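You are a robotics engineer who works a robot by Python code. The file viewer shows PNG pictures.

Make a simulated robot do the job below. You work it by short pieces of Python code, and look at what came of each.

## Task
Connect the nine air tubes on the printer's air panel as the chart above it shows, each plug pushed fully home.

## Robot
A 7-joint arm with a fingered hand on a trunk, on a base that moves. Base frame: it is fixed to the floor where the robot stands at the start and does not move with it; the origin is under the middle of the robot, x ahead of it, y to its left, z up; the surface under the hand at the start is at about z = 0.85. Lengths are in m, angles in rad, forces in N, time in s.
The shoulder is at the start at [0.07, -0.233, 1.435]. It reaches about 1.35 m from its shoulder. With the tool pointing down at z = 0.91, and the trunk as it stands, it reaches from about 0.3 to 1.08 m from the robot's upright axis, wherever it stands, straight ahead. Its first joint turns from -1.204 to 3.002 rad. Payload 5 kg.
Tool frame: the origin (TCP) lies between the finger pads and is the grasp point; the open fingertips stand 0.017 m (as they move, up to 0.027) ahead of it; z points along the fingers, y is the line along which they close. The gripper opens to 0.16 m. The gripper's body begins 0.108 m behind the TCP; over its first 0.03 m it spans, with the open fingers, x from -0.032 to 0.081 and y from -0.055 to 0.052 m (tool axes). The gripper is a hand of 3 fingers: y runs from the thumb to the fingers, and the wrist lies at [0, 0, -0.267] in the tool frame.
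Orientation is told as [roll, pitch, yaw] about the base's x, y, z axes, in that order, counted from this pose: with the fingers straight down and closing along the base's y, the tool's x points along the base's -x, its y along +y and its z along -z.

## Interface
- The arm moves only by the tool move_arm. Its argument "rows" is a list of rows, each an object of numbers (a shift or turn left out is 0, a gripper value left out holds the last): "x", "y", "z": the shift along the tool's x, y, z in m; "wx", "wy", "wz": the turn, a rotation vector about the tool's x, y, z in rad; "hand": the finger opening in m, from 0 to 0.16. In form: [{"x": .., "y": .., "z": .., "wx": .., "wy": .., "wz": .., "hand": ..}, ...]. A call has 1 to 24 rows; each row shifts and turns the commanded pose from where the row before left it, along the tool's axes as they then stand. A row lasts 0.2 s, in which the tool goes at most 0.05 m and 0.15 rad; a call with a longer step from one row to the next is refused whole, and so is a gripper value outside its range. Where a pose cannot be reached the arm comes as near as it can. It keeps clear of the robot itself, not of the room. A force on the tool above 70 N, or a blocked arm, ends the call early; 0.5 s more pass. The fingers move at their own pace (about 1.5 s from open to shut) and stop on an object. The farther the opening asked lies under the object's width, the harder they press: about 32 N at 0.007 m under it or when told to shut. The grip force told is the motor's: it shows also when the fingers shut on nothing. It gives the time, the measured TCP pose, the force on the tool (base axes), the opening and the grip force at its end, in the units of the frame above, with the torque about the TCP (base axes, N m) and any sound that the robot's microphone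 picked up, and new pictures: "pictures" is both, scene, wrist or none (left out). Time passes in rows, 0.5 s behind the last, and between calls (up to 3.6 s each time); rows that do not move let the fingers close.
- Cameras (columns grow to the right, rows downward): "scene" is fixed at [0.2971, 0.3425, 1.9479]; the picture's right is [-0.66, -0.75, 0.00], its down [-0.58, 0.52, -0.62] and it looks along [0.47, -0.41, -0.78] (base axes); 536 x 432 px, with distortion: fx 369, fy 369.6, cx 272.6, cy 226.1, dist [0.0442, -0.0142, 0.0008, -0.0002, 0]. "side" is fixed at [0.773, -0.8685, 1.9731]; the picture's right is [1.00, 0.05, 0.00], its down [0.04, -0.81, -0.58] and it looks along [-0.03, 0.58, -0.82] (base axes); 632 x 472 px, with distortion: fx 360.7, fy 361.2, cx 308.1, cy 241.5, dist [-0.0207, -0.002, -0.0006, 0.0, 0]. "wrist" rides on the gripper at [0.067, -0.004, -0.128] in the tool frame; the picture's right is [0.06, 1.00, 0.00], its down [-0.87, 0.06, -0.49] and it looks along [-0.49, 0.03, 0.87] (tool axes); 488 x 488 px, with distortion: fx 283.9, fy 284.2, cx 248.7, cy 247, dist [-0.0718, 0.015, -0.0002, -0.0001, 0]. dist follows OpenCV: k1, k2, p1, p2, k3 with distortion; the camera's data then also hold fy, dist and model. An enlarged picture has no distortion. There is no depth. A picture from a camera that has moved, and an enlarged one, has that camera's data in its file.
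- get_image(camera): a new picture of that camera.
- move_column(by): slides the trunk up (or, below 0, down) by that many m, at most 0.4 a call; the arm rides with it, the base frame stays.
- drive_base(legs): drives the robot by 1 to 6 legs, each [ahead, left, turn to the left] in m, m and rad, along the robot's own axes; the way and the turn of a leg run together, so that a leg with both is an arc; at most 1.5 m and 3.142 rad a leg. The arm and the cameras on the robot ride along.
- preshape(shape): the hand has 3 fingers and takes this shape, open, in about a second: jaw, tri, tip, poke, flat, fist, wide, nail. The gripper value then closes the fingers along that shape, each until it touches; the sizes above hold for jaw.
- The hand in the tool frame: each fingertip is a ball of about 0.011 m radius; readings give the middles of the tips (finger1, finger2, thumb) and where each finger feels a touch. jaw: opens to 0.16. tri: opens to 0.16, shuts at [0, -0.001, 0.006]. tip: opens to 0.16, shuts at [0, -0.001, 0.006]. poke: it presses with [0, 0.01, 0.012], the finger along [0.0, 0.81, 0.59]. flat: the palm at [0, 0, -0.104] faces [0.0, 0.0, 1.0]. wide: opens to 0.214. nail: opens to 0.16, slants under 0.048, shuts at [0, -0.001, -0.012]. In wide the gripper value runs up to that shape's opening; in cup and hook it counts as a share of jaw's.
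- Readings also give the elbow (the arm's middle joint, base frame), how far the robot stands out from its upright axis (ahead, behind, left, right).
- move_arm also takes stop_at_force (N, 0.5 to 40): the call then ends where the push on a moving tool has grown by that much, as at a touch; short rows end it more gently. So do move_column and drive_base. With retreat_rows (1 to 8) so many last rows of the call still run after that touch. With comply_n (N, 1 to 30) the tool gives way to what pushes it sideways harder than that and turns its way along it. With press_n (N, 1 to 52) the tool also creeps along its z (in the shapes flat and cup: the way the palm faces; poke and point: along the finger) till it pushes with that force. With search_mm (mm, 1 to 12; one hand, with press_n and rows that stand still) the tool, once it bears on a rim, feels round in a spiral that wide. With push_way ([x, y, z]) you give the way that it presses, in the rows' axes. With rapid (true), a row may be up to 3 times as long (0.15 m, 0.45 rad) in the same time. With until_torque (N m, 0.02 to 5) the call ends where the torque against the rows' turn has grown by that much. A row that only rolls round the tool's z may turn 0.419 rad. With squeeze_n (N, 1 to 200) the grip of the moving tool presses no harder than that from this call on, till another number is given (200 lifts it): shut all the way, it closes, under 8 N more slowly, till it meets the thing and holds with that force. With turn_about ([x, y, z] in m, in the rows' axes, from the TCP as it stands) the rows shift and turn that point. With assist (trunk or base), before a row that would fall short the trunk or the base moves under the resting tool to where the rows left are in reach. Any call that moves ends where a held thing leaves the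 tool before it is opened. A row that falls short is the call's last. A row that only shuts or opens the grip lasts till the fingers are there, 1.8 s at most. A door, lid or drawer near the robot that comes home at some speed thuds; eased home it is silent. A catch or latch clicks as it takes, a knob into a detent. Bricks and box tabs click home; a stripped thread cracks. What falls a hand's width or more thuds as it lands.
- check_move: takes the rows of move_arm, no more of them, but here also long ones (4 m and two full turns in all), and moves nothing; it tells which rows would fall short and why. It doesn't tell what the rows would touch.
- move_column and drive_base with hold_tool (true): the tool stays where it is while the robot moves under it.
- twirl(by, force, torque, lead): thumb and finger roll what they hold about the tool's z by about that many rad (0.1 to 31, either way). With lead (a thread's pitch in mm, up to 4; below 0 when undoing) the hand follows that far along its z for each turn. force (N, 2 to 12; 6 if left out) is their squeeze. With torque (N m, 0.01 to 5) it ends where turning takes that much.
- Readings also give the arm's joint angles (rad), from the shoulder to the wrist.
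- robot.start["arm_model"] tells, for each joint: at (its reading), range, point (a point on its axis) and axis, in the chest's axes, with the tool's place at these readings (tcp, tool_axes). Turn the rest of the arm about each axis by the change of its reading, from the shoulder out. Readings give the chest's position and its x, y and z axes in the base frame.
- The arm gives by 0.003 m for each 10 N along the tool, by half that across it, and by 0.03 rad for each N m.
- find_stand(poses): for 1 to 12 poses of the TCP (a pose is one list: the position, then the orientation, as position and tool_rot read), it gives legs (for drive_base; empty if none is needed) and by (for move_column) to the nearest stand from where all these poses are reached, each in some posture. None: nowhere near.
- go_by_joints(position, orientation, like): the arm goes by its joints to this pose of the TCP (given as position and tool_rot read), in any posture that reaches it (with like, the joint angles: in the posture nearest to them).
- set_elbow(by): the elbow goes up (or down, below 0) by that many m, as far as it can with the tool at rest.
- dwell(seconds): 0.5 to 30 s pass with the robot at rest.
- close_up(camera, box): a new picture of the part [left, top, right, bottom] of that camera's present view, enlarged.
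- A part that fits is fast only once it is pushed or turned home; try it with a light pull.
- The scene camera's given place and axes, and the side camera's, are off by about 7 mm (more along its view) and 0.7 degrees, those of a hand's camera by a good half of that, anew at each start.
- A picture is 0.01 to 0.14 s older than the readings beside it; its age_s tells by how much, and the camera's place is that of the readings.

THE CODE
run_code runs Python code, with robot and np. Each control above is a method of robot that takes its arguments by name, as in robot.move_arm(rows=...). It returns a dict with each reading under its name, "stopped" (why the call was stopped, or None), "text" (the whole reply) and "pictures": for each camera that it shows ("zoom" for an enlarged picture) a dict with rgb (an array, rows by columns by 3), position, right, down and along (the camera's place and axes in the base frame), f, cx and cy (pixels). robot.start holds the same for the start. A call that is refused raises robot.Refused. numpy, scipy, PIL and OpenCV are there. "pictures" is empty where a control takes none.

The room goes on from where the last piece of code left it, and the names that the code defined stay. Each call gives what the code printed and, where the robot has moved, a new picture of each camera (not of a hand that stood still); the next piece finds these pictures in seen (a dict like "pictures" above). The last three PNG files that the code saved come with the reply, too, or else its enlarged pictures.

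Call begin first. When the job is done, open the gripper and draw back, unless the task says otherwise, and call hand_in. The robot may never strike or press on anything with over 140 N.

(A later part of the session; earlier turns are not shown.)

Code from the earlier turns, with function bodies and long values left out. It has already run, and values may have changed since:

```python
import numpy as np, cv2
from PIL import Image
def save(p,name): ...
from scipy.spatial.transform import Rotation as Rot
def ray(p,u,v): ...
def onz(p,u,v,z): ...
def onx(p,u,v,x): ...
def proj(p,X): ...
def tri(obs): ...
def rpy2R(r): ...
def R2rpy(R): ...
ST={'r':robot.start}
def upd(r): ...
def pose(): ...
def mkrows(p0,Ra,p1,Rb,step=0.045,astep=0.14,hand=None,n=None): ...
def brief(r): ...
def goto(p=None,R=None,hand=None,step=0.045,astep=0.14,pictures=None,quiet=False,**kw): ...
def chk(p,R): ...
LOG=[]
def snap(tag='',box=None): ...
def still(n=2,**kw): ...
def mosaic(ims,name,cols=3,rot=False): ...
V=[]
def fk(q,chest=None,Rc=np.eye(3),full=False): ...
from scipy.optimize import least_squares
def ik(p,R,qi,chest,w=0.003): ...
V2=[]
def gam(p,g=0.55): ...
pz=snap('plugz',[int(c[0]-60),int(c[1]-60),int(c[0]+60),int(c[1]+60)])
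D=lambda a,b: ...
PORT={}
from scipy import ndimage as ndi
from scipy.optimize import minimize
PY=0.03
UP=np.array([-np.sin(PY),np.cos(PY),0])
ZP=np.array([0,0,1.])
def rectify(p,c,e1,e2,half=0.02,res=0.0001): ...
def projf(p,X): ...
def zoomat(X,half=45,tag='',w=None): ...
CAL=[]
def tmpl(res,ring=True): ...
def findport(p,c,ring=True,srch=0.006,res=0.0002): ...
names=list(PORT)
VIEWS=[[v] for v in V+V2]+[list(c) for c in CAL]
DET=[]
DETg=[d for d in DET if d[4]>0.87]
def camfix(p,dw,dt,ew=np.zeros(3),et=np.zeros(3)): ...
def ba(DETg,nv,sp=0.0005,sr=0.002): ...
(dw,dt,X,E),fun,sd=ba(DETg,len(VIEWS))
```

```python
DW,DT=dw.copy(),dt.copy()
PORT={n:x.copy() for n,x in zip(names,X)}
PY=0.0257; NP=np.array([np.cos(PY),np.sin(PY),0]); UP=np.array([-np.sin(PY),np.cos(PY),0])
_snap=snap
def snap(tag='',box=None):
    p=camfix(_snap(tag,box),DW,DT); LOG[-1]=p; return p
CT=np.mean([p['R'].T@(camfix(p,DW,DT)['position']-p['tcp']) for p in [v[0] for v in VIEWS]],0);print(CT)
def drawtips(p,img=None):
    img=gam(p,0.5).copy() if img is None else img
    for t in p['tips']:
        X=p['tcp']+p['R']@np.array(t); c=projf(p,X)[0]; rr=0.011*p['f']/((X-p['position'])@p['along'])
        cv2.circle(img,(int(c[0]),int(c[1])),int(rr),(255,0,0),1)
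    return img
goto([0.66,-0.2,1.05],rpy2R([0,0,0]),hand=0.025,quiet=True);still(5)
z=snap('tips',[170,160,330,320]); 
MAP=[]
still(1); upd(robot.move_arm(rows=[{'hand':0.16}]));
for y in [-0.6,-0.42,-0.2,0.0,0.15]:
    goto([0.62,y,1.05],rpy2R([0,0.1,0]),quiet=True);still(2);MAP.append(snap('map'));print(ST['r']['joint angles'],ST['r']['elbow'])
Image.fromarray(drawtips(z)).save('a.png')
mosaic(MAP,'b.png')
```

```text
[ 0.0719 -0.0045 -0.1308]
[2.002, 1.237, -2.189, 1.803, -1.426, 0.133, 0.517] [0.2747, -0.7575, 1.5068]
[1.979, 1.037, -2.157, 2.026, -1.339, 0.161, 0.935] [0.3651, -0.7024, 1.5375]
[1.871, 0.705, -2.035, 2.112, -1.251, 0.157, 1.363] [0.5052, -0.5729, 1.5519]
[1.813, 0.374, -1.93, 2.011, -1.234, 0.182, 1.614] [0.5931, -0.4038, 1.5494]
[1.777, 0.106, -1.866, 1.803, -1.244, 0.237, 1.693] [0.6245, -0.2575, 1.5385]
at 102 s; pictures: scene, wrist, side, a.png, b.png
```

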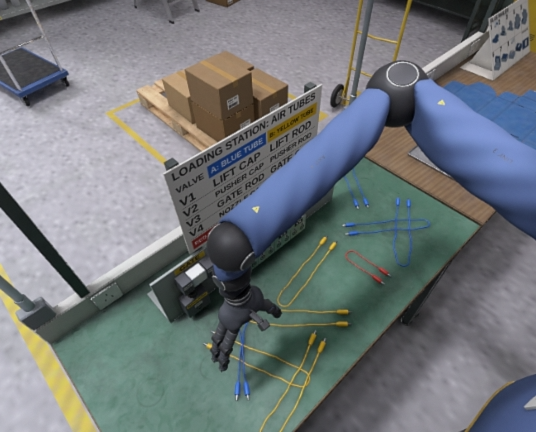

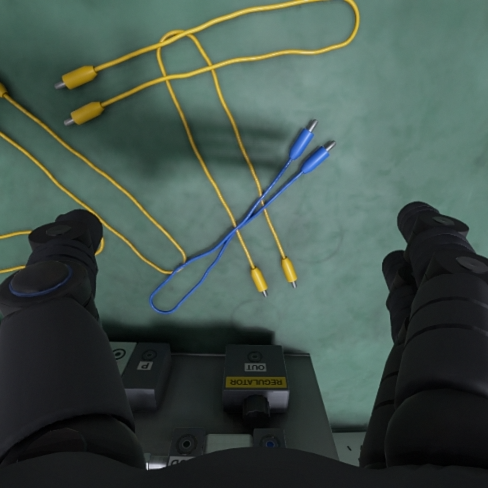

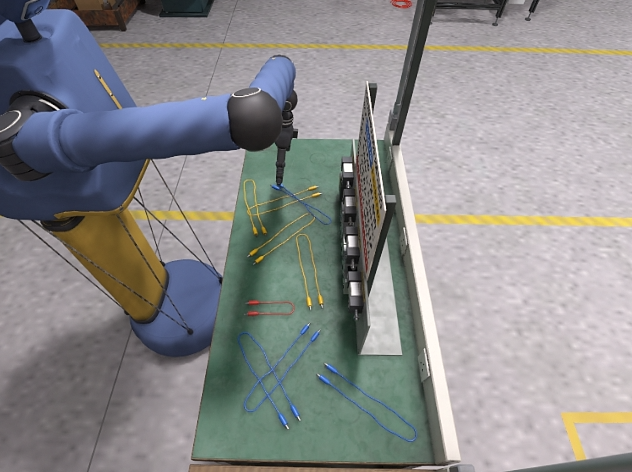

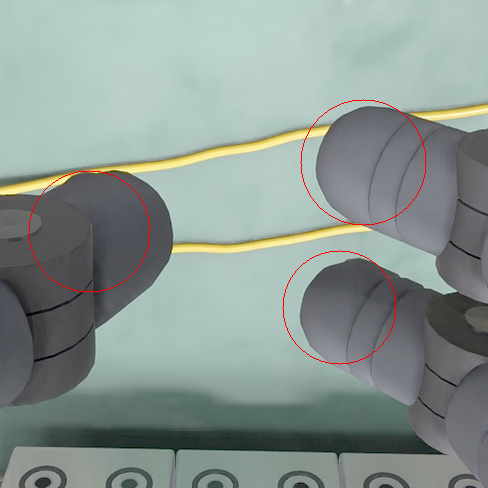

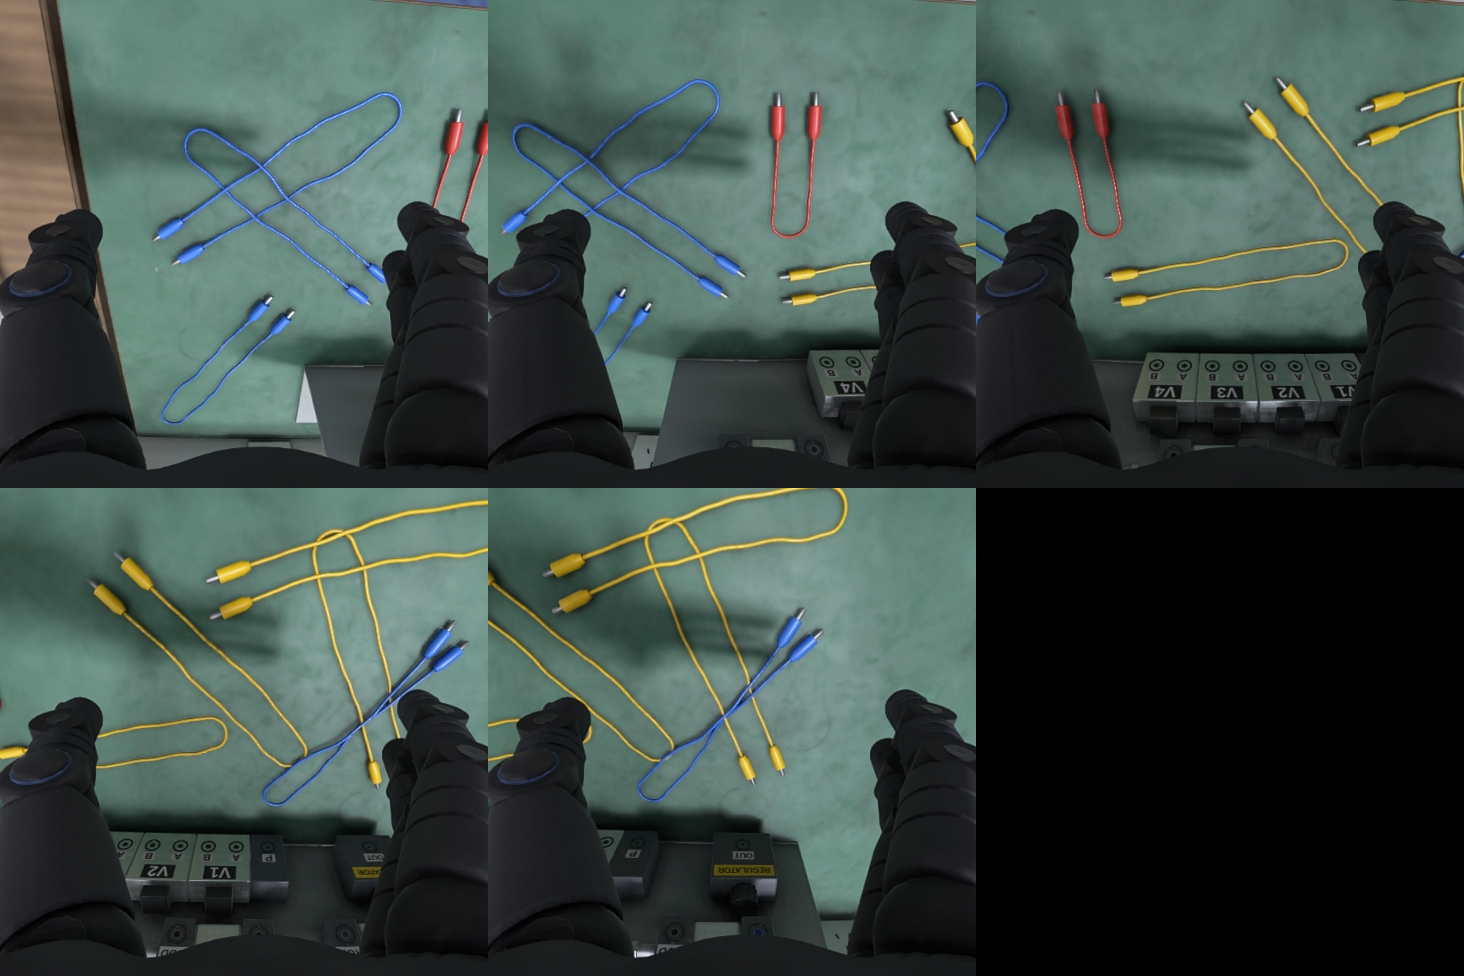

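```python
print(z['tips'])
# mask of the open fingers in the wrist picture
FM=np.ones((488,488),np.uint8)
cv2.fillPoly(FM,[np.array([[0,215],[60,203],[108,205],[112,300],[155,440],[350,440],[375,240],[392,195],[440,195],[488,215],[488,488],[0,488]])],0)
def topmap(ps,x0=0.44,x1=1.05,y0=-0.80,y1=0.40,res=0.001,z=0.855,grid=0.1,mask=True):
    xs=np.arange(x1,x0,-res);ys=np.arange(y1,y0,-res)
    YY,XX=np.meshgrid(ys,xs);X=np.stack([XX.ravel(),YY.ravel(),np.full(XX.size,z)],1)
    out=np.zeros(XX.shape+(3,),np.uint8);best=np.full(XX.shape,1e9)
    for p in ps:
        d=X-p['position'];zz=d@p['along'];rr=np.hypot(d@p['right'],d@p['down'])/np.maximum(zz,1e-6)
        uv=projf(p,X).astype(np.float32).reshape(XX.shape+(2,))
        H,W=p['rgb'].shape[:2]
        m=cv2.remap(FM if (mask and 'dist' in p and W==488) else np.ones((H,W),np.uint8),uv[...,0],uv[...,1],cv2.INTER_NEAREST)>0
        m&=((zz>0)&(rr<1.5)).reshape(XX.shape)
        sc=np.hypot(d[:,0]-0.05,d[:,1]).reshape(XX.shape)
        m&=sc<best
        I=cv2.remap(np.asarray(p['rgb']),uv[...,0],uv[...,1],cv2.INTER_LINEAR)
        out[m]=I[m];best[m]=sc[m]
    if grid:
        for x in np.arange(np.ceil(x0/grid)*grid,x1,grid):
            j=int(round((x1-x)/res));out[min(j,out.shape[0]-1),::3]=255;cv2.putText(out,'%.2f'%x,(2,j-2),0,0.4,(255,255,255),1)
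        for y in np.arange(np.ceil(y0/grid)*grid,y1,grid):
            i=int(round((y1-y)/res));out[::3,min(i,out.shape[1]-1)]=255;cv2.putText(out,'%.2f'%y,(i+2,12),0,0.4,(255,255,255),1)
    return out
Image.fromarray(topmap(MAP)).save('a.png')
pzf=camfix(pz,DW,DT)
print(tri([(pzf,114,251),(camfix(V2[0],DW,DT),294,75),(camfix(V2[1],DW,DT),627-488,62),(camfix(CAL[1][0],DW,DT),595-488,9)]))
print(tri([(pzf,366,213),(camfix(V2[0],DW,DT),362,67),(camfix(V2[1],DW,DT),693-488,52),(camfix(CAL[1][0],DW,DT),679-488,46)]))
```

```text
[[0.0146, 0.0231, 0.0059], [-0.0154, 0.0225, 0.0064], [-0.0002, -0.0243, 0.0039]]
(array([ 0.751 , -0.3487,  0.8569]), array([0.0013, 0.001 , 0.0018, 0.0006]))
(array([ 0.7415, -0.3016,  0.8553]), array([0.001 , 0.0008, 0.0009, 0.0006]))
at 102 s; pictures: a.png
```

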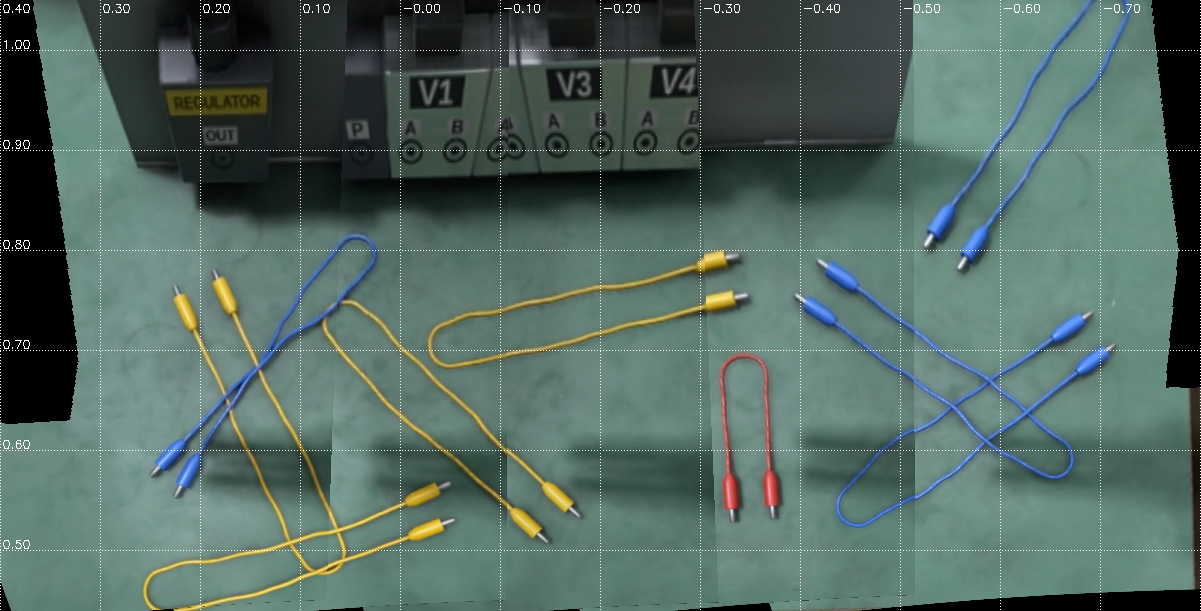

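```python
TZ=0.8495
def classes(img,col):
    I=cv2.GaussianBlur(np.asarray(img).astype(np.float32),(0,0),0.8);R,G,B=I[...,0],I[...,1],I[...,2];S=R+G+B+15
    if col=='y': s=((R+G)/2-B)/S*3+ (R-G)/S*3; b=np.clip((s-0.55)/0.25,-1,1)
    elif col=='b': s=(B-(R+G)/2)/S*3; b=np.clip((s-0.5)/0.2,-1,1)
    else: s=(R-(G+B)/2)/S*3; b=np.clip((s-0.45)/0.25,-1,1)
    g=np.clip(((G-R)/S*3-0.13)/0.06,-1,1)  # green bench
    gray=(g<0)&(b<-0.5)
    return b,g,gray
TH=np.linspace(0,2*np.pi,28,endpoint=False)
def frame(u):
    a=np.cross(u,[0,0,1.]);
    if np.linalg.norm(a)<0.1: a=np.cross(u,[1.,0,0])
    a/=np.linalg.norm(a);return a,np.cross(a,u)
def hulls(p,F,u):
    a,b=frame(u);C=np.outer(np.cos(TH),a)+np.outer(np.sin(TH),b)
    body=np.vstack([F+0.007*C,F-0.026*u+0.007*C,F-0.034*u+0.0042*C])
    stem=np.vstack([F+0.003*C,F+0.013*u+0.003*C,F+0.014*u+0.0022*C])
    return [cv2.convexHull(projf(p,X).astype(np.float32))[:,0,:] for X in (body,stem)]
def polysum(h,CS):
    # exact-ish integral of an image over a convex polygon, by Green's theorem on row-wise cumulative sums
    a=h;b=np.roll(h,-1,0);n=np.maximum(1,np.ceil(np.linalg.norm(b-a,axis=1)/1.5).astype(int))
    idx=np.repeat(np.arange(len(a)),n);t=(np.arange(n.sum())-np.repeat(np.cumsum(n)-n,n)+0.5)/n[idx]
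    P=a[idx]+(b-a)[idx]*t[:,None];dy=((b-a)[:,1]/n)[idx]
    v=ndi.map_coordinates(CS,[P[:,1],np.clip(P[:,0]+0.5,0,CS.shape[1]-1)],order=1,mode='constant')
    sg=np.sign(np.sum(a[:,0]*b[:,1]-b[:,0]*a[:,1]))
    return sg*np.sum(v*dy)
def prep(p,col,occl=False):
    b,g,gray=classes(p['rgb'],col)
    Lb=b.copy()
    if occl: Lb[gray]=-0.15
    Ls=np.where(b>0,0,-g)*0.6
    cs=lambda L:np.concatenate([np.zeros((L.shape[0],1)),np.cumsum(L,1)],1)
    return cs(Lb),cs(Ls)
def uvec(yaw,pit): return np.array([np.cos(yaw)*np.cos(pit),np.sin(yaw)*np.cos(pit),np.sin(pit)])
def score(ps,pre,F,u,ws=1.0):
    s=0
    for p,(Cb,Cs) in zip(ps,pre):
        hb,hs=hulls(p,F,u);k=(((F-p['position'])@p['along'])/p['f'])**2/1e-6
        s+=(polysum(hb,Cb)+ws*polysum(hs,Cs))*k
    return s/len(ps)
def fit_table(ps,col,F0,yaw0,free=False,z=None):
    pre=[prep(p,col) for p in ps];z=TZ+0.007 if z is None else z
    def mk(x):
        if free: return np.array([x[0],x[1],z*1000+x[3]])/1000,uvec(x[2]/50,x[4]/50)
        return np.array([x[0],x[1],z*1000])/1000,uvec(x[2]/50,0)
    best=None
    for dx,dy in [(0,0),(5,0),(-5,0),(0,5),(0,-5)]:
        x0=np.array([F0[0]*1000+dx,F0[1]*1000+dy,yaw0*50]+([0,0] if free else []))
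        s=minimize(lambda x:-score(ps,pre,*mk(x)),x0,method='Nelder-Mead',options=dict(initial_simplex=np.vstack([x0,x0+4*np.eye(len(x0))]),xatol=0.03,fatol=0.02))
        if best is None or s.fun<best.fun: best=s
    F,u=mk(best.x);return F,u,-best.fun
def overlay(p,F,u,img=None,c=(255,0,255)):
    img=np.ascontiguousarray(gam(p,0.75)) if img is None else img
    for h in hulls(p,F,u): cv2.polylines(img,[np.round(h*16).astype(np.int32)],True,c,1,cv2.LINE_AA,4)
    return img
F,u,s=fit_table([pzf],'y',[0.748,-0.335],-1.37);print(F,u,s)
o1=overlay(pzf,F,u)
goto([0.70,-0.1,1.02],rpy2R([0,0,0]),hand=0.04,quiet=True)
psi=np.arctan2(u[1],u[0])
goto(F-0.026*u+[0,0,0.07],rpy2R([0,0,psi]),hand=0.04);still(3)
z1=zoomat(F-0.01*u,55);F2,u2,s2=fit_table([z1],'y',F,psi);print(F2,u2,s2)
F3,u3,s3=fit_table([z1,pzf],'y',F,psi,free=True);print(F3,u3,s3)
mosaic([o1,overlay(z1,F2,u2)],'a.png',cols=2);print(ST['r']['joint angles'])
```

```text
[ 0.7493 -0.3356  0.8565] [ 0.2177 -0.976   0.    ] 495.23126868624
t 106.6 p [0.7407, -0.3109, 0.9262] rot [-0.003, -0.005, -1.345] F [-0.7, -0.4, 0.0] gap 0.0399 gf 0.0 stop None
[ 0.7498 -0.3352  0.8565] [ 0.2118 -0.9773  0.    ] 453.7962601486859
[ 0.7502 -0.3356  0.8544] [ 0.2192 -0.9755 -0.0169] 475.6156621524142
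[1.679, 0.796, -2.039, 1.792, -1.178, -0.017, 2.325]
at 107 s; pictures: scene, wrist, side, a.png
```

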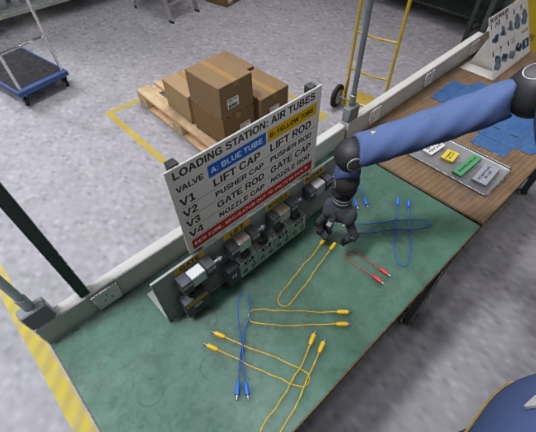

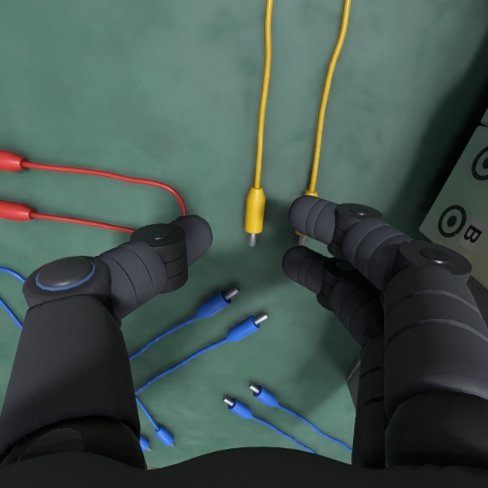

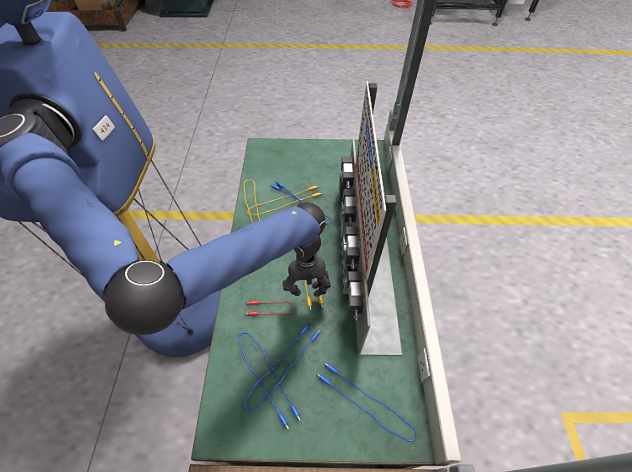

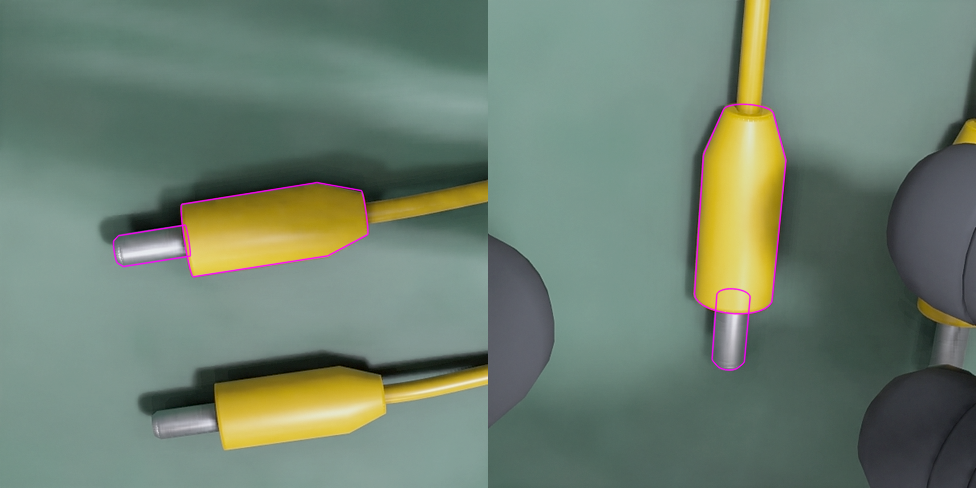

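```python
F,u=F2,u2;psi=np.arctan2(u[1],u[0]);Rg=rpy2R([0,0,psi])
YO=0.002
g=F-0.025*u-YO*Rg[:,1]
goto([g[0],g[1],0.885],Rg,hand=0.027);still(2)
goto([g[0],g[1],0.875],Rg);r=still(2);brief(r)
a=snap('pre',[170,150,330,310])
r=goto([g[0],g[1],0.860],Rg,step=0.002,stop_at_force=4);print(r['text'])
b=snap('down',[170,150,330,310])
mosaic([drawtips(a),drawtips(b)],'a.png',cols=2)
```

```text
t 108.1 p [0.7432, -0.3108, 0.8814] rot [0.005, -0.003, -1.364] F [-0.9, 0.4, 0.7] gap 0.0269 gf 0.1 stop None
t 109.4 p [0.7439, -0.3102, 0.8766] rot [-0.004, -0.005, -1.356] F [-0.1, -0.2, -0.7] gap 0.0269 gf 0.1 stop None
t 109.9 p [0.7439, -0.3102, 0.877] rot [-0.002, -0.007, -1.354] F [-0.7, 0.6, -0.7] gap 0.0269 gf 0.0 stop None
t 111.9 p [0.7421, -0.3127, 0.8681] rot [-0.003, 0.004, -1.354] F [0.2, 0.3, -0.3] gap 0.027 gf 0.0 stop stopped in row 7: the force on the tool changed by as much as was asked; the commanded pose now lies on the row's line, as far along as the tool got
clock: 111.9
position: [0.7421, -0.3127, 0.8681]
tool_rot: [-0.003, 0.004, -1.354]
force: [0.2, 0.3, -0.3]
wrist_torque: [0.01, 0.0, 0.02]
finger_gap: 0.027
grip_force: 0.0
shape: jaw
fingertips: [[0.0144, 0.0231, 0.0062], [-0.0149, 0.0237, 0.007], [-0.0003, -0.0254, 0.0045]]
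joint angles: [1.58, 0.775, -2.04, 1.723, -1.112, -0.063, 2.286]
elbow: [0.4942, -0.6025, 1.4256]
joints allow a turn about the tool's z of: [0.698, -5.411]
trunk travel left (down, up): [-0.828, 0.112]
robot x, y, heading: [-0.0044, -0.0013, 0.002]
stands out: [0.82, 0.28, 0.28, 0.707]
chest position: [0.0076, -0.0068, 1.4367]
chest axes: [[1.0, 0.0, -0.0047], [0.0, 1.0, 0.0045], [0.0047, -0.0045, 1.0]]
stopped in row 7: the force on the tool changed by as much as was asked; the commanded pose now lies on the row's line, as far along as the tool got
at 112 s; pictures: scene, wrist, side, a.png
```

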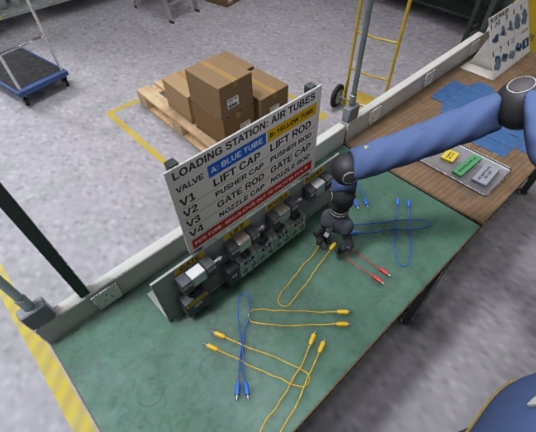

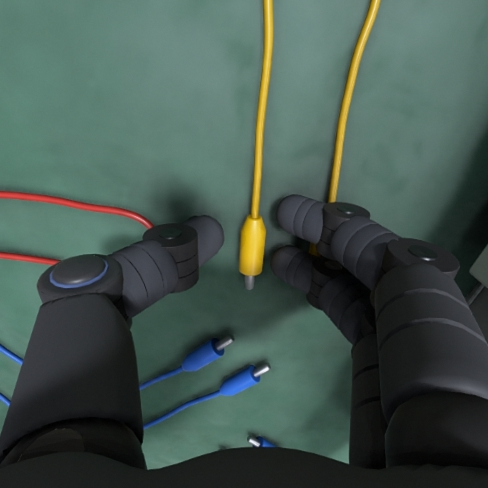

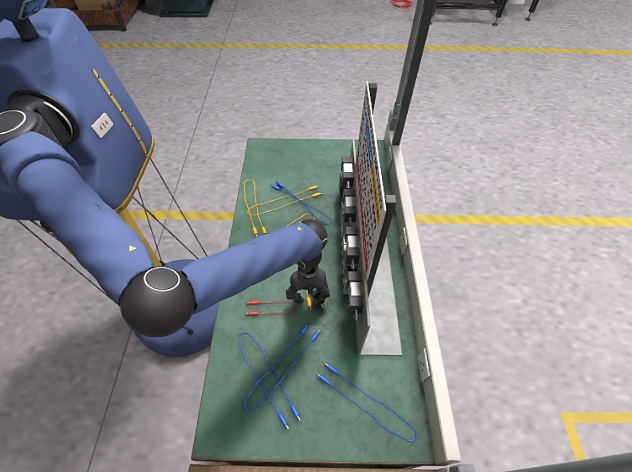

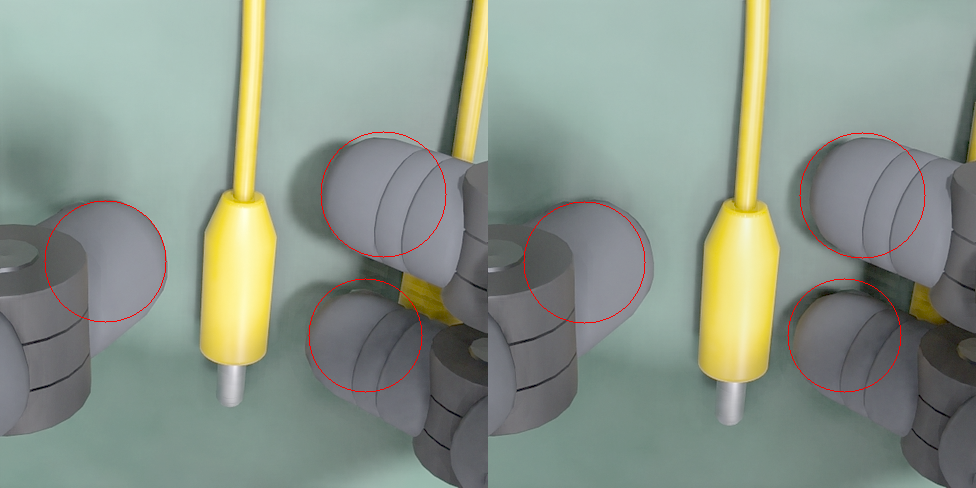

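```python
def camR(p): return np.stack([p['right'],p['down'],p['along']],1)
L=[p if k>=len(LOG)-0 else p for k,p in enumerate(LOG)]
# entries before the fix was installed are raw
kfix=[k for k,p in enumerate(LOG) if p['tag']=='tips'][0]
L=[camfix(p,DW,DT) if k<kfix else p for k,p in enumerate(LOG)]
uniq={}
for p in L: uniq[tuple(p['tcp'])]=p
L=list(uniq.values())
RC=Rot.from_matrix([p['R'].T@camR(p) for p in L]).mean().as_matrix()
CT=np.mean([(camR(p)@RC.T).T@(p['position']-p['tcp']) for p in L],0)
print(len(L),RC,CT,np.std([(camR(p)@RC.T).T@(p['position']-p['tcp']) for p in L],0), np.std([Rot.from_matrix(RC.T@p['R'].T@camR(p)).as_rotvec() for p in L],0))
def toolof(p):
    R=camR(p)@RC.T; return p['position']-R@CT,R
def snap(tag='',box=None):
    p=camfix(_snap(tag,box),DW,DT); p['tcp'],p['R']=toolof(p); LOG[-1]=p
    if len(LOG)>400: del LOG[:100]
    return p
def cpose():
    p=snap('pose'); return p['tcp'],p['R']
print(cpose()[0])
r=upd(robot.move_arm(rows=[{'x':0}]*5,press_n=4));brief(r);print(cpose()[0])
r=upd(robot.move_arm(rows=[{'hand':0.0}]+[{'x':0}]*3,squeeze_n=12));print(r['text']);print(cpose()[0])
a=snap('grip',[190,170,320,300]);Image.fromarray(drawtips(a)).save('a.png')
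```

```text
27 [[ 0.0548 -0.8705 -0.4891]
 [ 0.9985  0.0447  0.0324]
 [-0.0063 -0.4901  0.8716]] [ 0.0718 -0.0045 -0.1312] [0.0008 0.0009 0.0007] [0.0015 0.0017 0.0012]
[ 0.7424 -0.3137  0.8691]
t 113.4 p [0.7426, -0.3122, 0.868] rot [-0.001, 0.004, -1.352] F [-0.7, 0.8, 4.7] gap 0.026 gf 0.1 stop None
[ 0.743  -0.3134  0.8688]
clock: 114.7
position: [0.744, -0.3121, 0.8696]
tool_rot: [-0.003, 0.004, -1.354]
force: [-1.0, -0.2, 6.1]
mean force: [0.03, 0.12, 5.03]
wrist_torque: [0.01, 0.07, 0.02]
finger_gap: 0.0051
grip_force: 5.1
shape: jaw
fingertips: [[0.0149, 0.0101, 0.0071], [-0.0153, 0.0145, 0.0061], [0.0002, -0.0161, 0.005]]
touch: [[0.0124, 0.0067, 0.0162], [-0.0147, 0.0044, 0.0092], [-0.0017, -0.0135, 0.0163]]
joint angles: [1.58, 0.773, -2.039, 1.719, -1.114, -0.061, 2.285]
elbow: [0.4965, -0.6024, 1.4253]
joints allow a turn about the tool's z of: [0.698, -5.411]
trunk travel left (down, up): [-0.828, 0.112]
robot x, y, heading: [-0.0044, -0.0013, 0.002]
stands out: [0.819, 0.28, 0.28, 0.706]
chest position: [0.0064, -0.0065, 1.4377]
chest axes: [[1.0, 0.0001, -0.0045], [0.0, 1.0, 0.0043], [0.0045, -0.0043, 1.0]]
[ 0.7437 -0.3136  0.8695]
at 115 s; pictures: scene, wrist, side, a.png
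```

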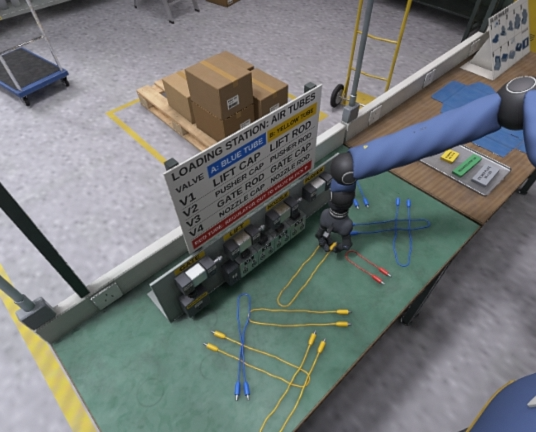

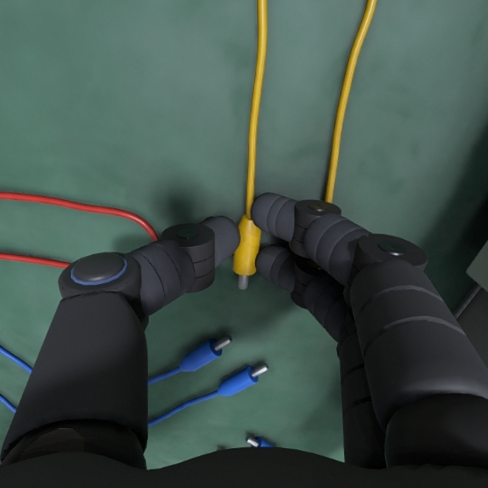

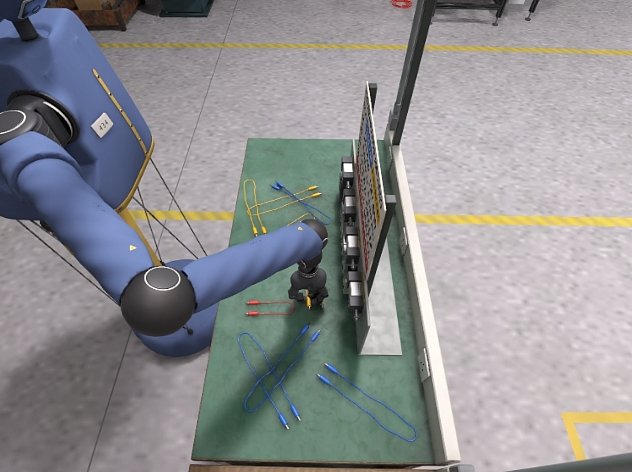

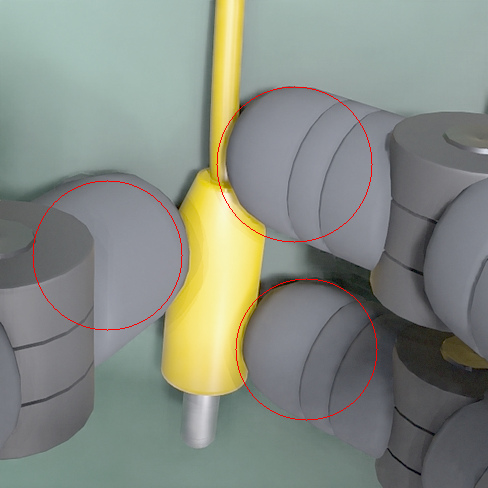

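```python
r=upd(robot.move_arm(rows=[{'z':-0.004}]*2+[{'z':-0.008}]*4+[{'x':0}]*3));print(r['text'])
a=snap('grip',[190,170,320,300]);Image.fromarray(drawtips(a)).save('a.png')
```

```text
clock: 116.7
position: [0.7416, -0.3132, 0.9078]
tool_rot: [-0.003, 0.004, -1.354]
force: [0.1, 0.1, -0.7]
mean force: [-0.25, 0.2, 0.33]
wrist_torque: [0.03, -0.03, 0.0]
finger_gap: 0.0022
grip_force: 4.7
shape: jaw
fingertips: [[0.0146, 0.0112, 0.0073], [-0.0149, 0.0144, 0.0066], [0.0, -0.0158, 0.0049]]
touch: [[0.0093, 0.0049, 0.0098], [-0.0143, 0.0062, 0.0102], [-0.0007, -0.0056, 0.0103]]
joint angles: [1.618, 0.794, -2.011, 1.761, -1.166, -0.044, 2.304]
elbow: [0.4858, -0.6103, 1.4395]
joints allow a turn about the tool's z of: [0.698, -5.411]
trunk travel left (down, up): [-0.828, 0.112]
robot x, y, heading: [-0.0044, -0.0013, 0.002]
stands out: [0.815, 0.28, 0.28, 0.714]
chest position: [0.0071, -0.0064, 1.4372]
chest axes: [[1.0, 0.0, -0.0047], [0.0, 1.0, 0.0045], [0.0047, -0.0045, 1.0]]
at 117 s; pictures: scene, wrist, side, a.png
```

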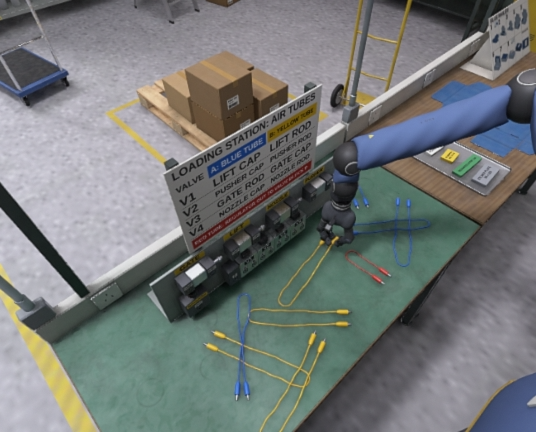

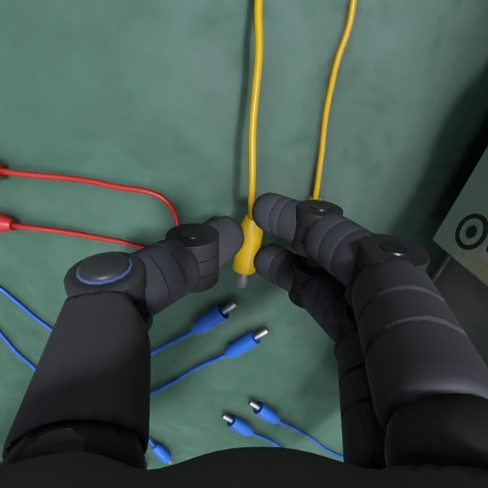

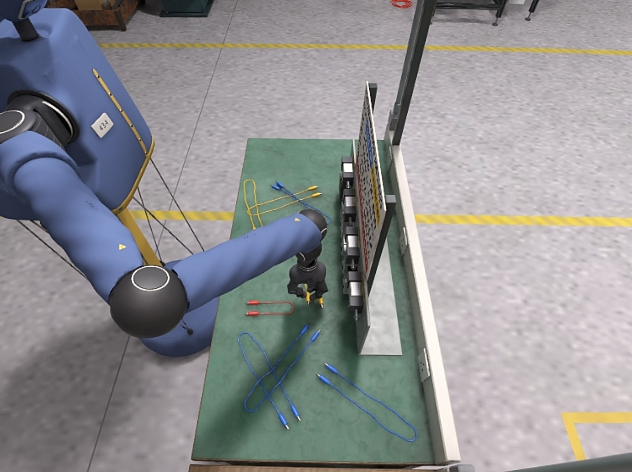

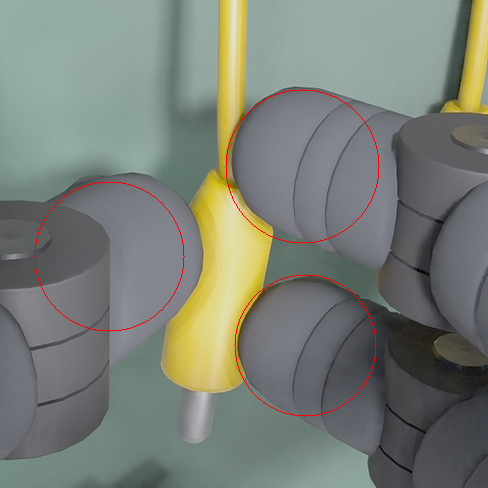

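```python
def fit_hand(ps,col,x0=None,zprior=(0.012,0.002)):
    pre=[prep(p,col,True) for p in ps];tcp,R=ps[0]['tcp'],ps[0]['R']
    def mk(x):
        Ft=np.array(x[:3])/1000;a,b=x[3]/50,x[4]/50
        ut=np.array([-np.cos(a)*np.cos(b),-np.sin(a)*np.cos(b),np.sin(b)]);return Ft,ut
    def cost(x):
        Ft,ut=mk(x);zc=(Ft-0.018*ut)[2]
        return -score(ps,pre,tcp+R@Ft,R@ut)+0.5*((zc-zprior[0])/zprior[1])**2
    res=[]
    for st in ([x0] if x0 is not None else [])+[[-25,-3,12,6,0],[-22,0,12,2,4],[-27,-5,12,9,-4]]:
        st=np.array(st,float)
        for it in range(2):
            s=minimize(cost,st,method='Nelder-Mead',options=dict(initial_simplex=np.vstack([st,st+(3 if it==0 else 1)*np.eye(5)]),xatol=0.02,fatol=0.01));st=s.x
        res.append(s)
    best=min(res,key=lambda s:s.fun);Ft,ut=mk(best.x)
    return Ft,ut,best,res
def inhand(col,x0=None,name='a.png',verbose=True):
    p=snap('inhand',[200,200,300,300])
    Ft,ut,best,res=fit_hand([p],col,x0)
    if verbose: print('inhand F',Ft,'yaw %.3f pitch %.3f'%(best.x[3]/50,best.x[4]/50),'tip',Ft+0.014*ut,'score %.0f'%-best.fun)
    img=overlay(p,p['tcp']+p['R']@Ft,p['R']@ut)
    if name: Image.fromarray(img).save(name)
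    return Ft,ut,best.x,p,img,res
Ft,ut,xh,p,img,res=inhand('y')
for s in res: print(s.x,s.fun)
Ft2,ut2,best,res=fit_hand([p],'y',zprior=(0.012,0.02))
for s in res: print(s.x,s.fun)
b,g,gray=classes(p['rgb'],'y');mosaic([img,np.stack([(b+1)*127,(g+1)*127,gray*255],2).astype(np.uint8)],'a.png',cols=2)
```

```text
inhand F [-0.0291 -0.0008  0.0202] yaw 0.109 pitch -0.018 tip [-0.043  -0.0024  0.02  ] score 355
[-29.4793  -0.8262  20.7307   5.5349  -0.8607] -354.6658720705696
[-29.0929  -0.8455  20.2136   5.4342  -0.8996] -354.67524826834676
[-29.5001  -0.8237  20.7532   5.5284  -0.8883] -354.66485802795967
[-80.0486   0.0388  90.9511  10.0012 -12.7865] -438.2570327449679
[-79.4997   0.0426  90.0969   9.9485 -13.2517] -438.2430939092013
[-80.0254   0.0328  90.9232  10.0126 -12.7543] -438.2573713187222
at 117 s; pictures: a.png
```

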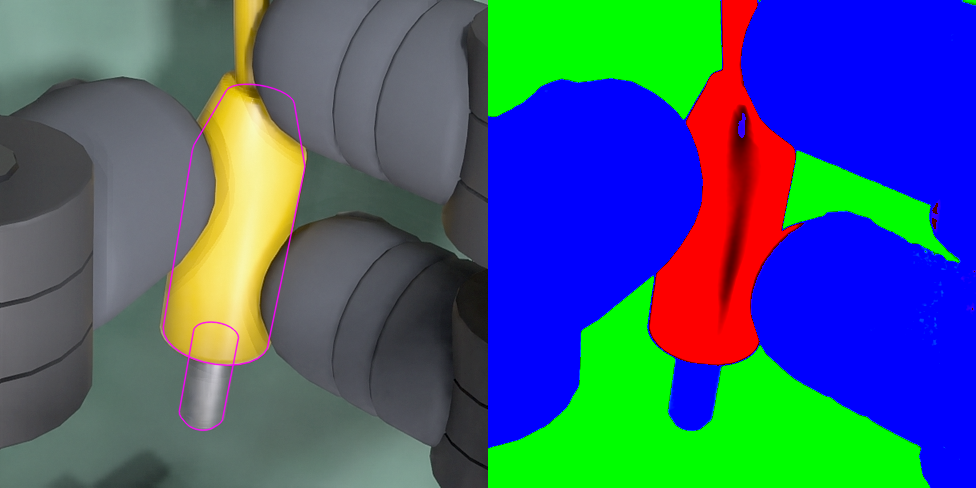

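```python
def classes(img,col):
    I=cv2.GaussianBlur(np.asarray(img).astype(np.float32),(0,0),0.8);R,G,B=I[...,0],I[...,1],I[...,2];S=R+G+B+15
    if col=='y': s=((R+G)/2-B)/S*3+ (R-G)/S*3; th=0.5
    elif col=='b': s=(B-(R+G)/2)/S*3; th=0.5
    else: s=(R-(G+B)/2)/S*3; th=0.45
    b=np.clip((s-th)/0.2,-1,1)
    inner=cv2.erode((s>0.22).astype(np.uint8),np.ones((5,5),np.uint8))>0
    inner&=cv2.morphologyEx((s>th).astype(np.uint8),cv2.MORPH_CLOSE,cv2.getStructuringElement(cv2.MORPH_ELLIPSE,(15,15)))>0
    b[inner]=1
    g=np.clip(((G-R)/S*3-0.11)/0.06,-1,1)
    gray=(g<0)&(b<-0.5)
    return b,g,gray
def score(ps,pre,F,u,ws=1.0):
    s=0
    for p,(Cb,Cs) in zip(ps,pre):
        hb,hs=hulls(p,F,u);k=(0.18/p['f'])**2/1e-6
        s+=(polysum(hb,Cb)+ws*polysum(hs,Cs))*k
    return s/len(ps)
def prep(p,col,occl=False):
    b,g,gray=classes(p['rgb'],col)
    Lb=b.copy()
    if occl: Lb[cv2.erode(gray.astype(np.uint8),np.ones((3,3),np.uint8))>0]=-0.03
    Ls=np.where(b>0,0,-g)*0.6
    cs=lambda L:np.concatenate([np.zeros((L.shape[0],1)),np.cumsum(L,1)],1)
    return cs(Lb),cs(Ls)
print(fit_table([z1,pzf],'y',F,psi,free=True),fit_table([pzf],'y',F,psi,free=True),fit_table([z1],'y',F,psi,free=True))
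ims=[]
for zp in [(0.012,0.002),(0.012,0.02)]:
    Ft,ut,best,res=fit_hand([p],'y',zprior=zp)
    for s in res: print(s.x,s.fun)
    ims.append(overlay(p,p['tcp']+p['R']@Ft,p['R']@ut))
mosaic(ims,'a.png',cols=2)
```

```text
(array([ 0.7499, -0.3356,  0.8554]), array([ 0.2119, -0.9773,  0.0054]), np.float64(328.10395979825705)) (array([ 0.7461, -0.3352,  0.8635]), array([ 0.108 , -0.9649,  0.2392]), np.float64(337.613136718231)) (array([ 0.7492, -0.3334,  0.8598]), array([ 0.2142, -0.9744, -0.0679]), np.float64(334.96094157086856))
[-23.5449  -0.9961  12.6164   4.7643   0.8618] -439.3589243929989
[-23.5553  -1.002   12.6297   4.7851   0.8504] -439.3535179275536
[-23.8588  -1.0094  13.0584   4.8422   0.5226] -439.06967348223895
[-23.6298  -1.0013  12.724    4.792    0.7259] -439.34331047640035
[-23.6205  -0.9994  12.7303   4.7892   0.7817] -439.3654558885117
[-23.2607  -1.0201  12.2108   4.8254   0.7523] -439.00123738855126
at 117 s; pictures: a.png
```

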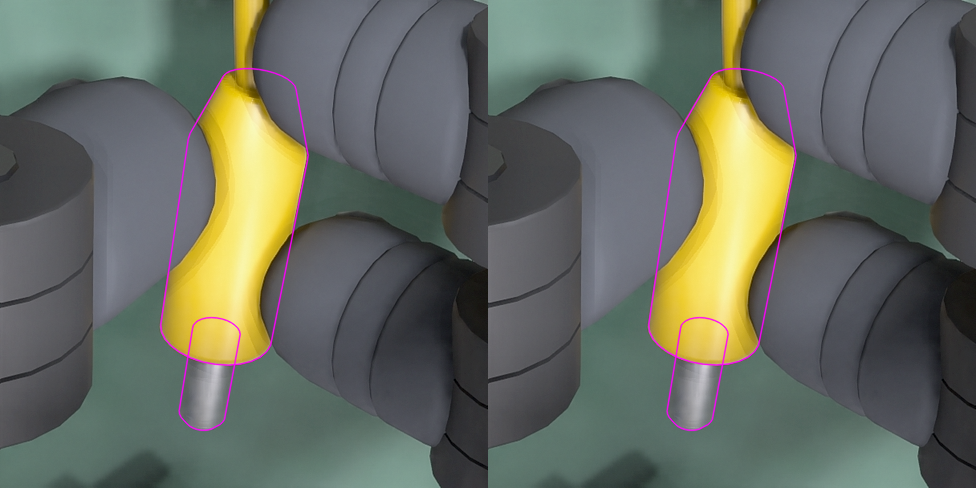

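```python
def mv(p=None,R=None,hand=None,step=0.04,astep=0.12,settle=2,quiet=True,check=False,**kw):
    p0,Ra=cpose()
    p=p0 if p is None else np.array(p,float); R=Ra if R is None else R
    rows=mkrows(p0,Ra,p,R,step,astep,hand)
    if check:
        t=robot.check_move(rows=mkrows(p0,Ra,p,R,n=12))['text']
        if 'would fall short' in t: raise RuntimeError(t)
    rows+=[{'x':0}]*settle
    while rows:
        ch,rows=rows[:24],rows[24:]
        r=upd(robot.move_arm(rows=ch,**kw))
        if r['stopped']: break
    if not quiet or r['stopped']: brief(r)
    if 'out of reach' in r['text']: print('OUT OF REACH',r['joint angles'])
    return r
def Rfor(ut,d=None,roll=0.0):
    d=NP if d is None else d
    a=np.cross(ut,[0,0,-1.]);a/=np.linalg.norm(a);b=np.cross(a,ut)      # tool-frame triad (b: up)
    A=np.cross(d,[0,0,1.]);A/=np.linalg.norm(A);B=np.cross(A,d)
    return Rot.from_rotvec(d*roll).as_matrix()@np.stack([d,A,B],1)@np.stack([ut,a,b],1).T
Ft,ut,xh,p,img,res=inhand('y')
Ri=Rfor(ut);print(R2rpy(Ri))
def front(port,gap,Ft,ut,Ri): return PORT[port]-NP*gap-Ri@(Ft+0.014*ut)
mv([0.72,-0.32,0.93]);mv([0.74,-0.29,0.92],Ri,astep=0.08,check=True)
Ft,ut,xh,p,img,res=inhand('y',xh);Ri=Rfor(ut)
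mv(front('V4B',0.04,Ft,ut,Ri),Ri,step=0.02);mv(front('V4B',0.015,Ft,ut,Ri),Ri,step=0.01,stop_at_force=5,quiet=False)
Ft,ut,xh,p,img,res=inhand('y',xh)
q=snap('look',[170,220,330,380]);img2=overlay(q,q['tcp']+q['R']@Ft,q['R']@ut)
c=projf(q,PORT['V4B'])[0];cv2.drawMarker(img2,(int(c[0]),int(c[1])),(255,0,0),0,12);mosaic([img,img2],'a.png',cols=2)
print(q['tcp']+q['R']@(Ft+0.014*ut)-PORT['V4B'],q['R']@ut,findport(q,PORT['V4B']),ST['r']['touch'])
```

```text
inhand F [-0.0235 -0.001   0.0126] yaw 0.095 pitch 0.020 tip [-0.0374 -0.0023  0.0129] score 439
[-0.0019 -0.02    0.1207]
inhand F [-0.0242 -0.0011  0.0136] yaw 0.098 pitch 0.018 tip [-0.0381 -0.0025  0.0138] score 432
t 124.7 p [0.8048, -0.2788, 0.9136] rot [-0.004, -0.02, 0.12] F [-0.8, 0.4, 0.5] gap 0.0022 gf 5.0 stop None
inhand F [-0.0207 -0.0016  0.0021] yaw 0.152 pitch -0.623 tip [-0.032  -0.0033 -0.0061] score 457
[-0.0224 -0.0016  0.0199] [ 0.8006 -0.0246  0.5987] (array([208.7712, 254.6175]), np.float32(0.9308249), array([ 0.8598, -0.2749,  0.8998])) [[0.0097, 0.0054, 0.0101], [-0.0139, 0.0065, 0.0103], [-0.0015, -0.0052, 0.0093]]
at 125 s; pictures: scene, wrist, side, a.png
```

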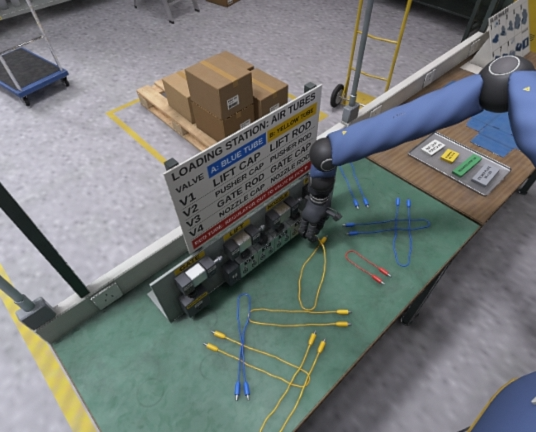

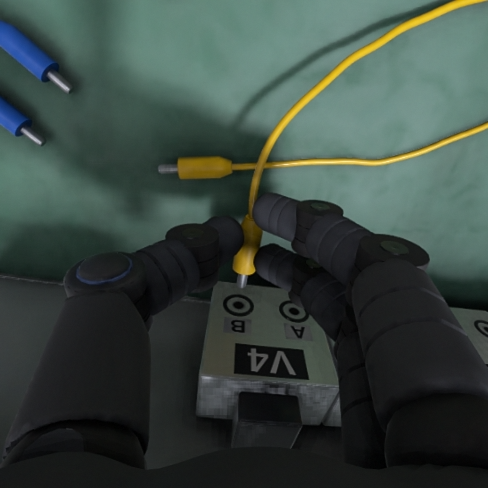

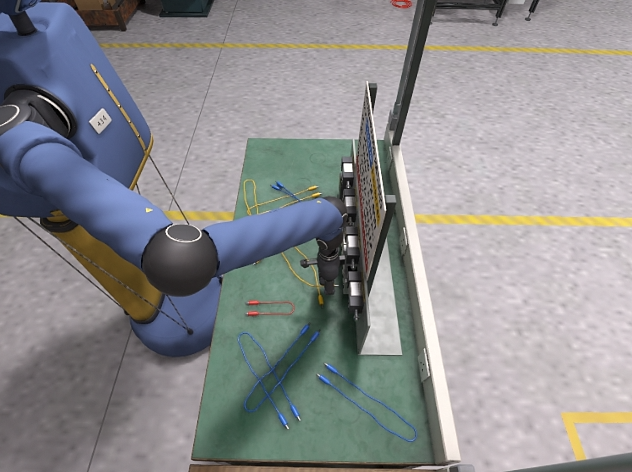

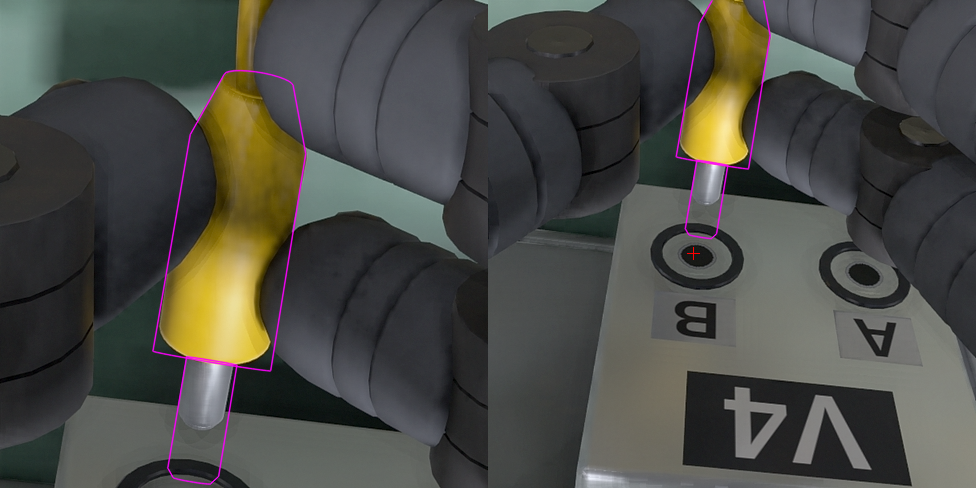

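```python
def hx(x):
    a,b=x[3]/50,x[4]/50
    return np.array(x[:3])/1000,np.array([-np.cos(a)*np.cos(b),-np.sin(a)*np.cos(b),np.sin(b)])
xh=np.array([-23.8,-1.05,13.0,4.85,0.9]);Ft,ut=hx(xh);Ri=Rfor(ut)
PF=np.stack([NP,UP,ZP],1)
def tiperr(port,q=None):
    q=q or snap('e'); return PF.T@(q['tcp']+q['R']@(Ft+0.014*ut)-PORT[port])*1000, PF.T@(q['R']@ut)
def look(port,name='a.png',box=[190,225,300,335]):
    q=snap('look',box);img=overlay(q,q['tcp']+q['R']@Ft,q['R']@ut)
    c=projf(q,PORT[port])[0];cv2.drawMarker(img,(int(round(c[0])),int(round(c[1]))),(255,0,0),0,12)
    if name: Image.fromarray(img).save(name)
    return q,img
ims=[]
for gap in [0.008,0.004,0.004]:
    mv(front('V4B',gap,Ft,ut,Ri)+0.0005*UP,Ri,step=0.004,settle=3,stop_at_force=5);q,img=look('V4B');f=findport(q,PORT['V4B'],srch=0.003);print(tiperr('V4B',q),f and PF.T@(f[2]-PORT['V4B'])*1000,ST['r']['force'])
ims.append(img)
def adv(d,n,**kw):
    v=cpose()[1].T@NP*d/n
    return upd(robot.move_arm(rows=[dict(x=float(v[0]),y=float(v[1]),z=float(v[2]))]*n,**kw))
r=adv(0.009,9,stop_at_force=3);brief(r);print(r['wrist_torque'],r.get('touch'));q,img=look('V4B');ims.append(img);print(tiperr('V4B',q))
mosaic(ims,'a.png',cols=2)
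```

```text
(array([-8.788 ,  0.1704,  1.5076]), array([1.    , 0.0068, 0.0026])) [0.     0.2059 0.9854] [-0.2, 0.2, -0.6]
(array([-3.7474, -0.3296,  0.1534]), array([ 1.    , -0.0029,  0.0012])) [ 0.     -0.7171  1.0099] [-1.0, 0.4, -0.4]
(array([-3.7463, -0.3365,  0.0537]), array([ 1.    , -0.0029,  0.0012])) [ 0.     -0.7407  0.8955] [-0.7, 0.0, -0.2]
t 130.9 p [0.8263, -0.2776, 0.9127] rot [0.0, -0.018, 0.12] F [-1.0, 0.3, -0.6] gap 0.0025 gf 4.6 stop stopped in row 9: the force on the tool changed by as much as was asked; the commanded pose now lies on the row's line, as far along as the tool got
[-0.04, 0.01, -0.01] [[0.0092, 0.0054, 0.0103], [-0.0139, 0.0056, 0.0099], [-0.0012, -0.0063, 0.0097]]
(array([4.8859, 0.98  , 0.0328]), array([ 1.    , -0.0019, -0.0001]))
at 131 s; pictures: scene, wrist, side, a.png
```

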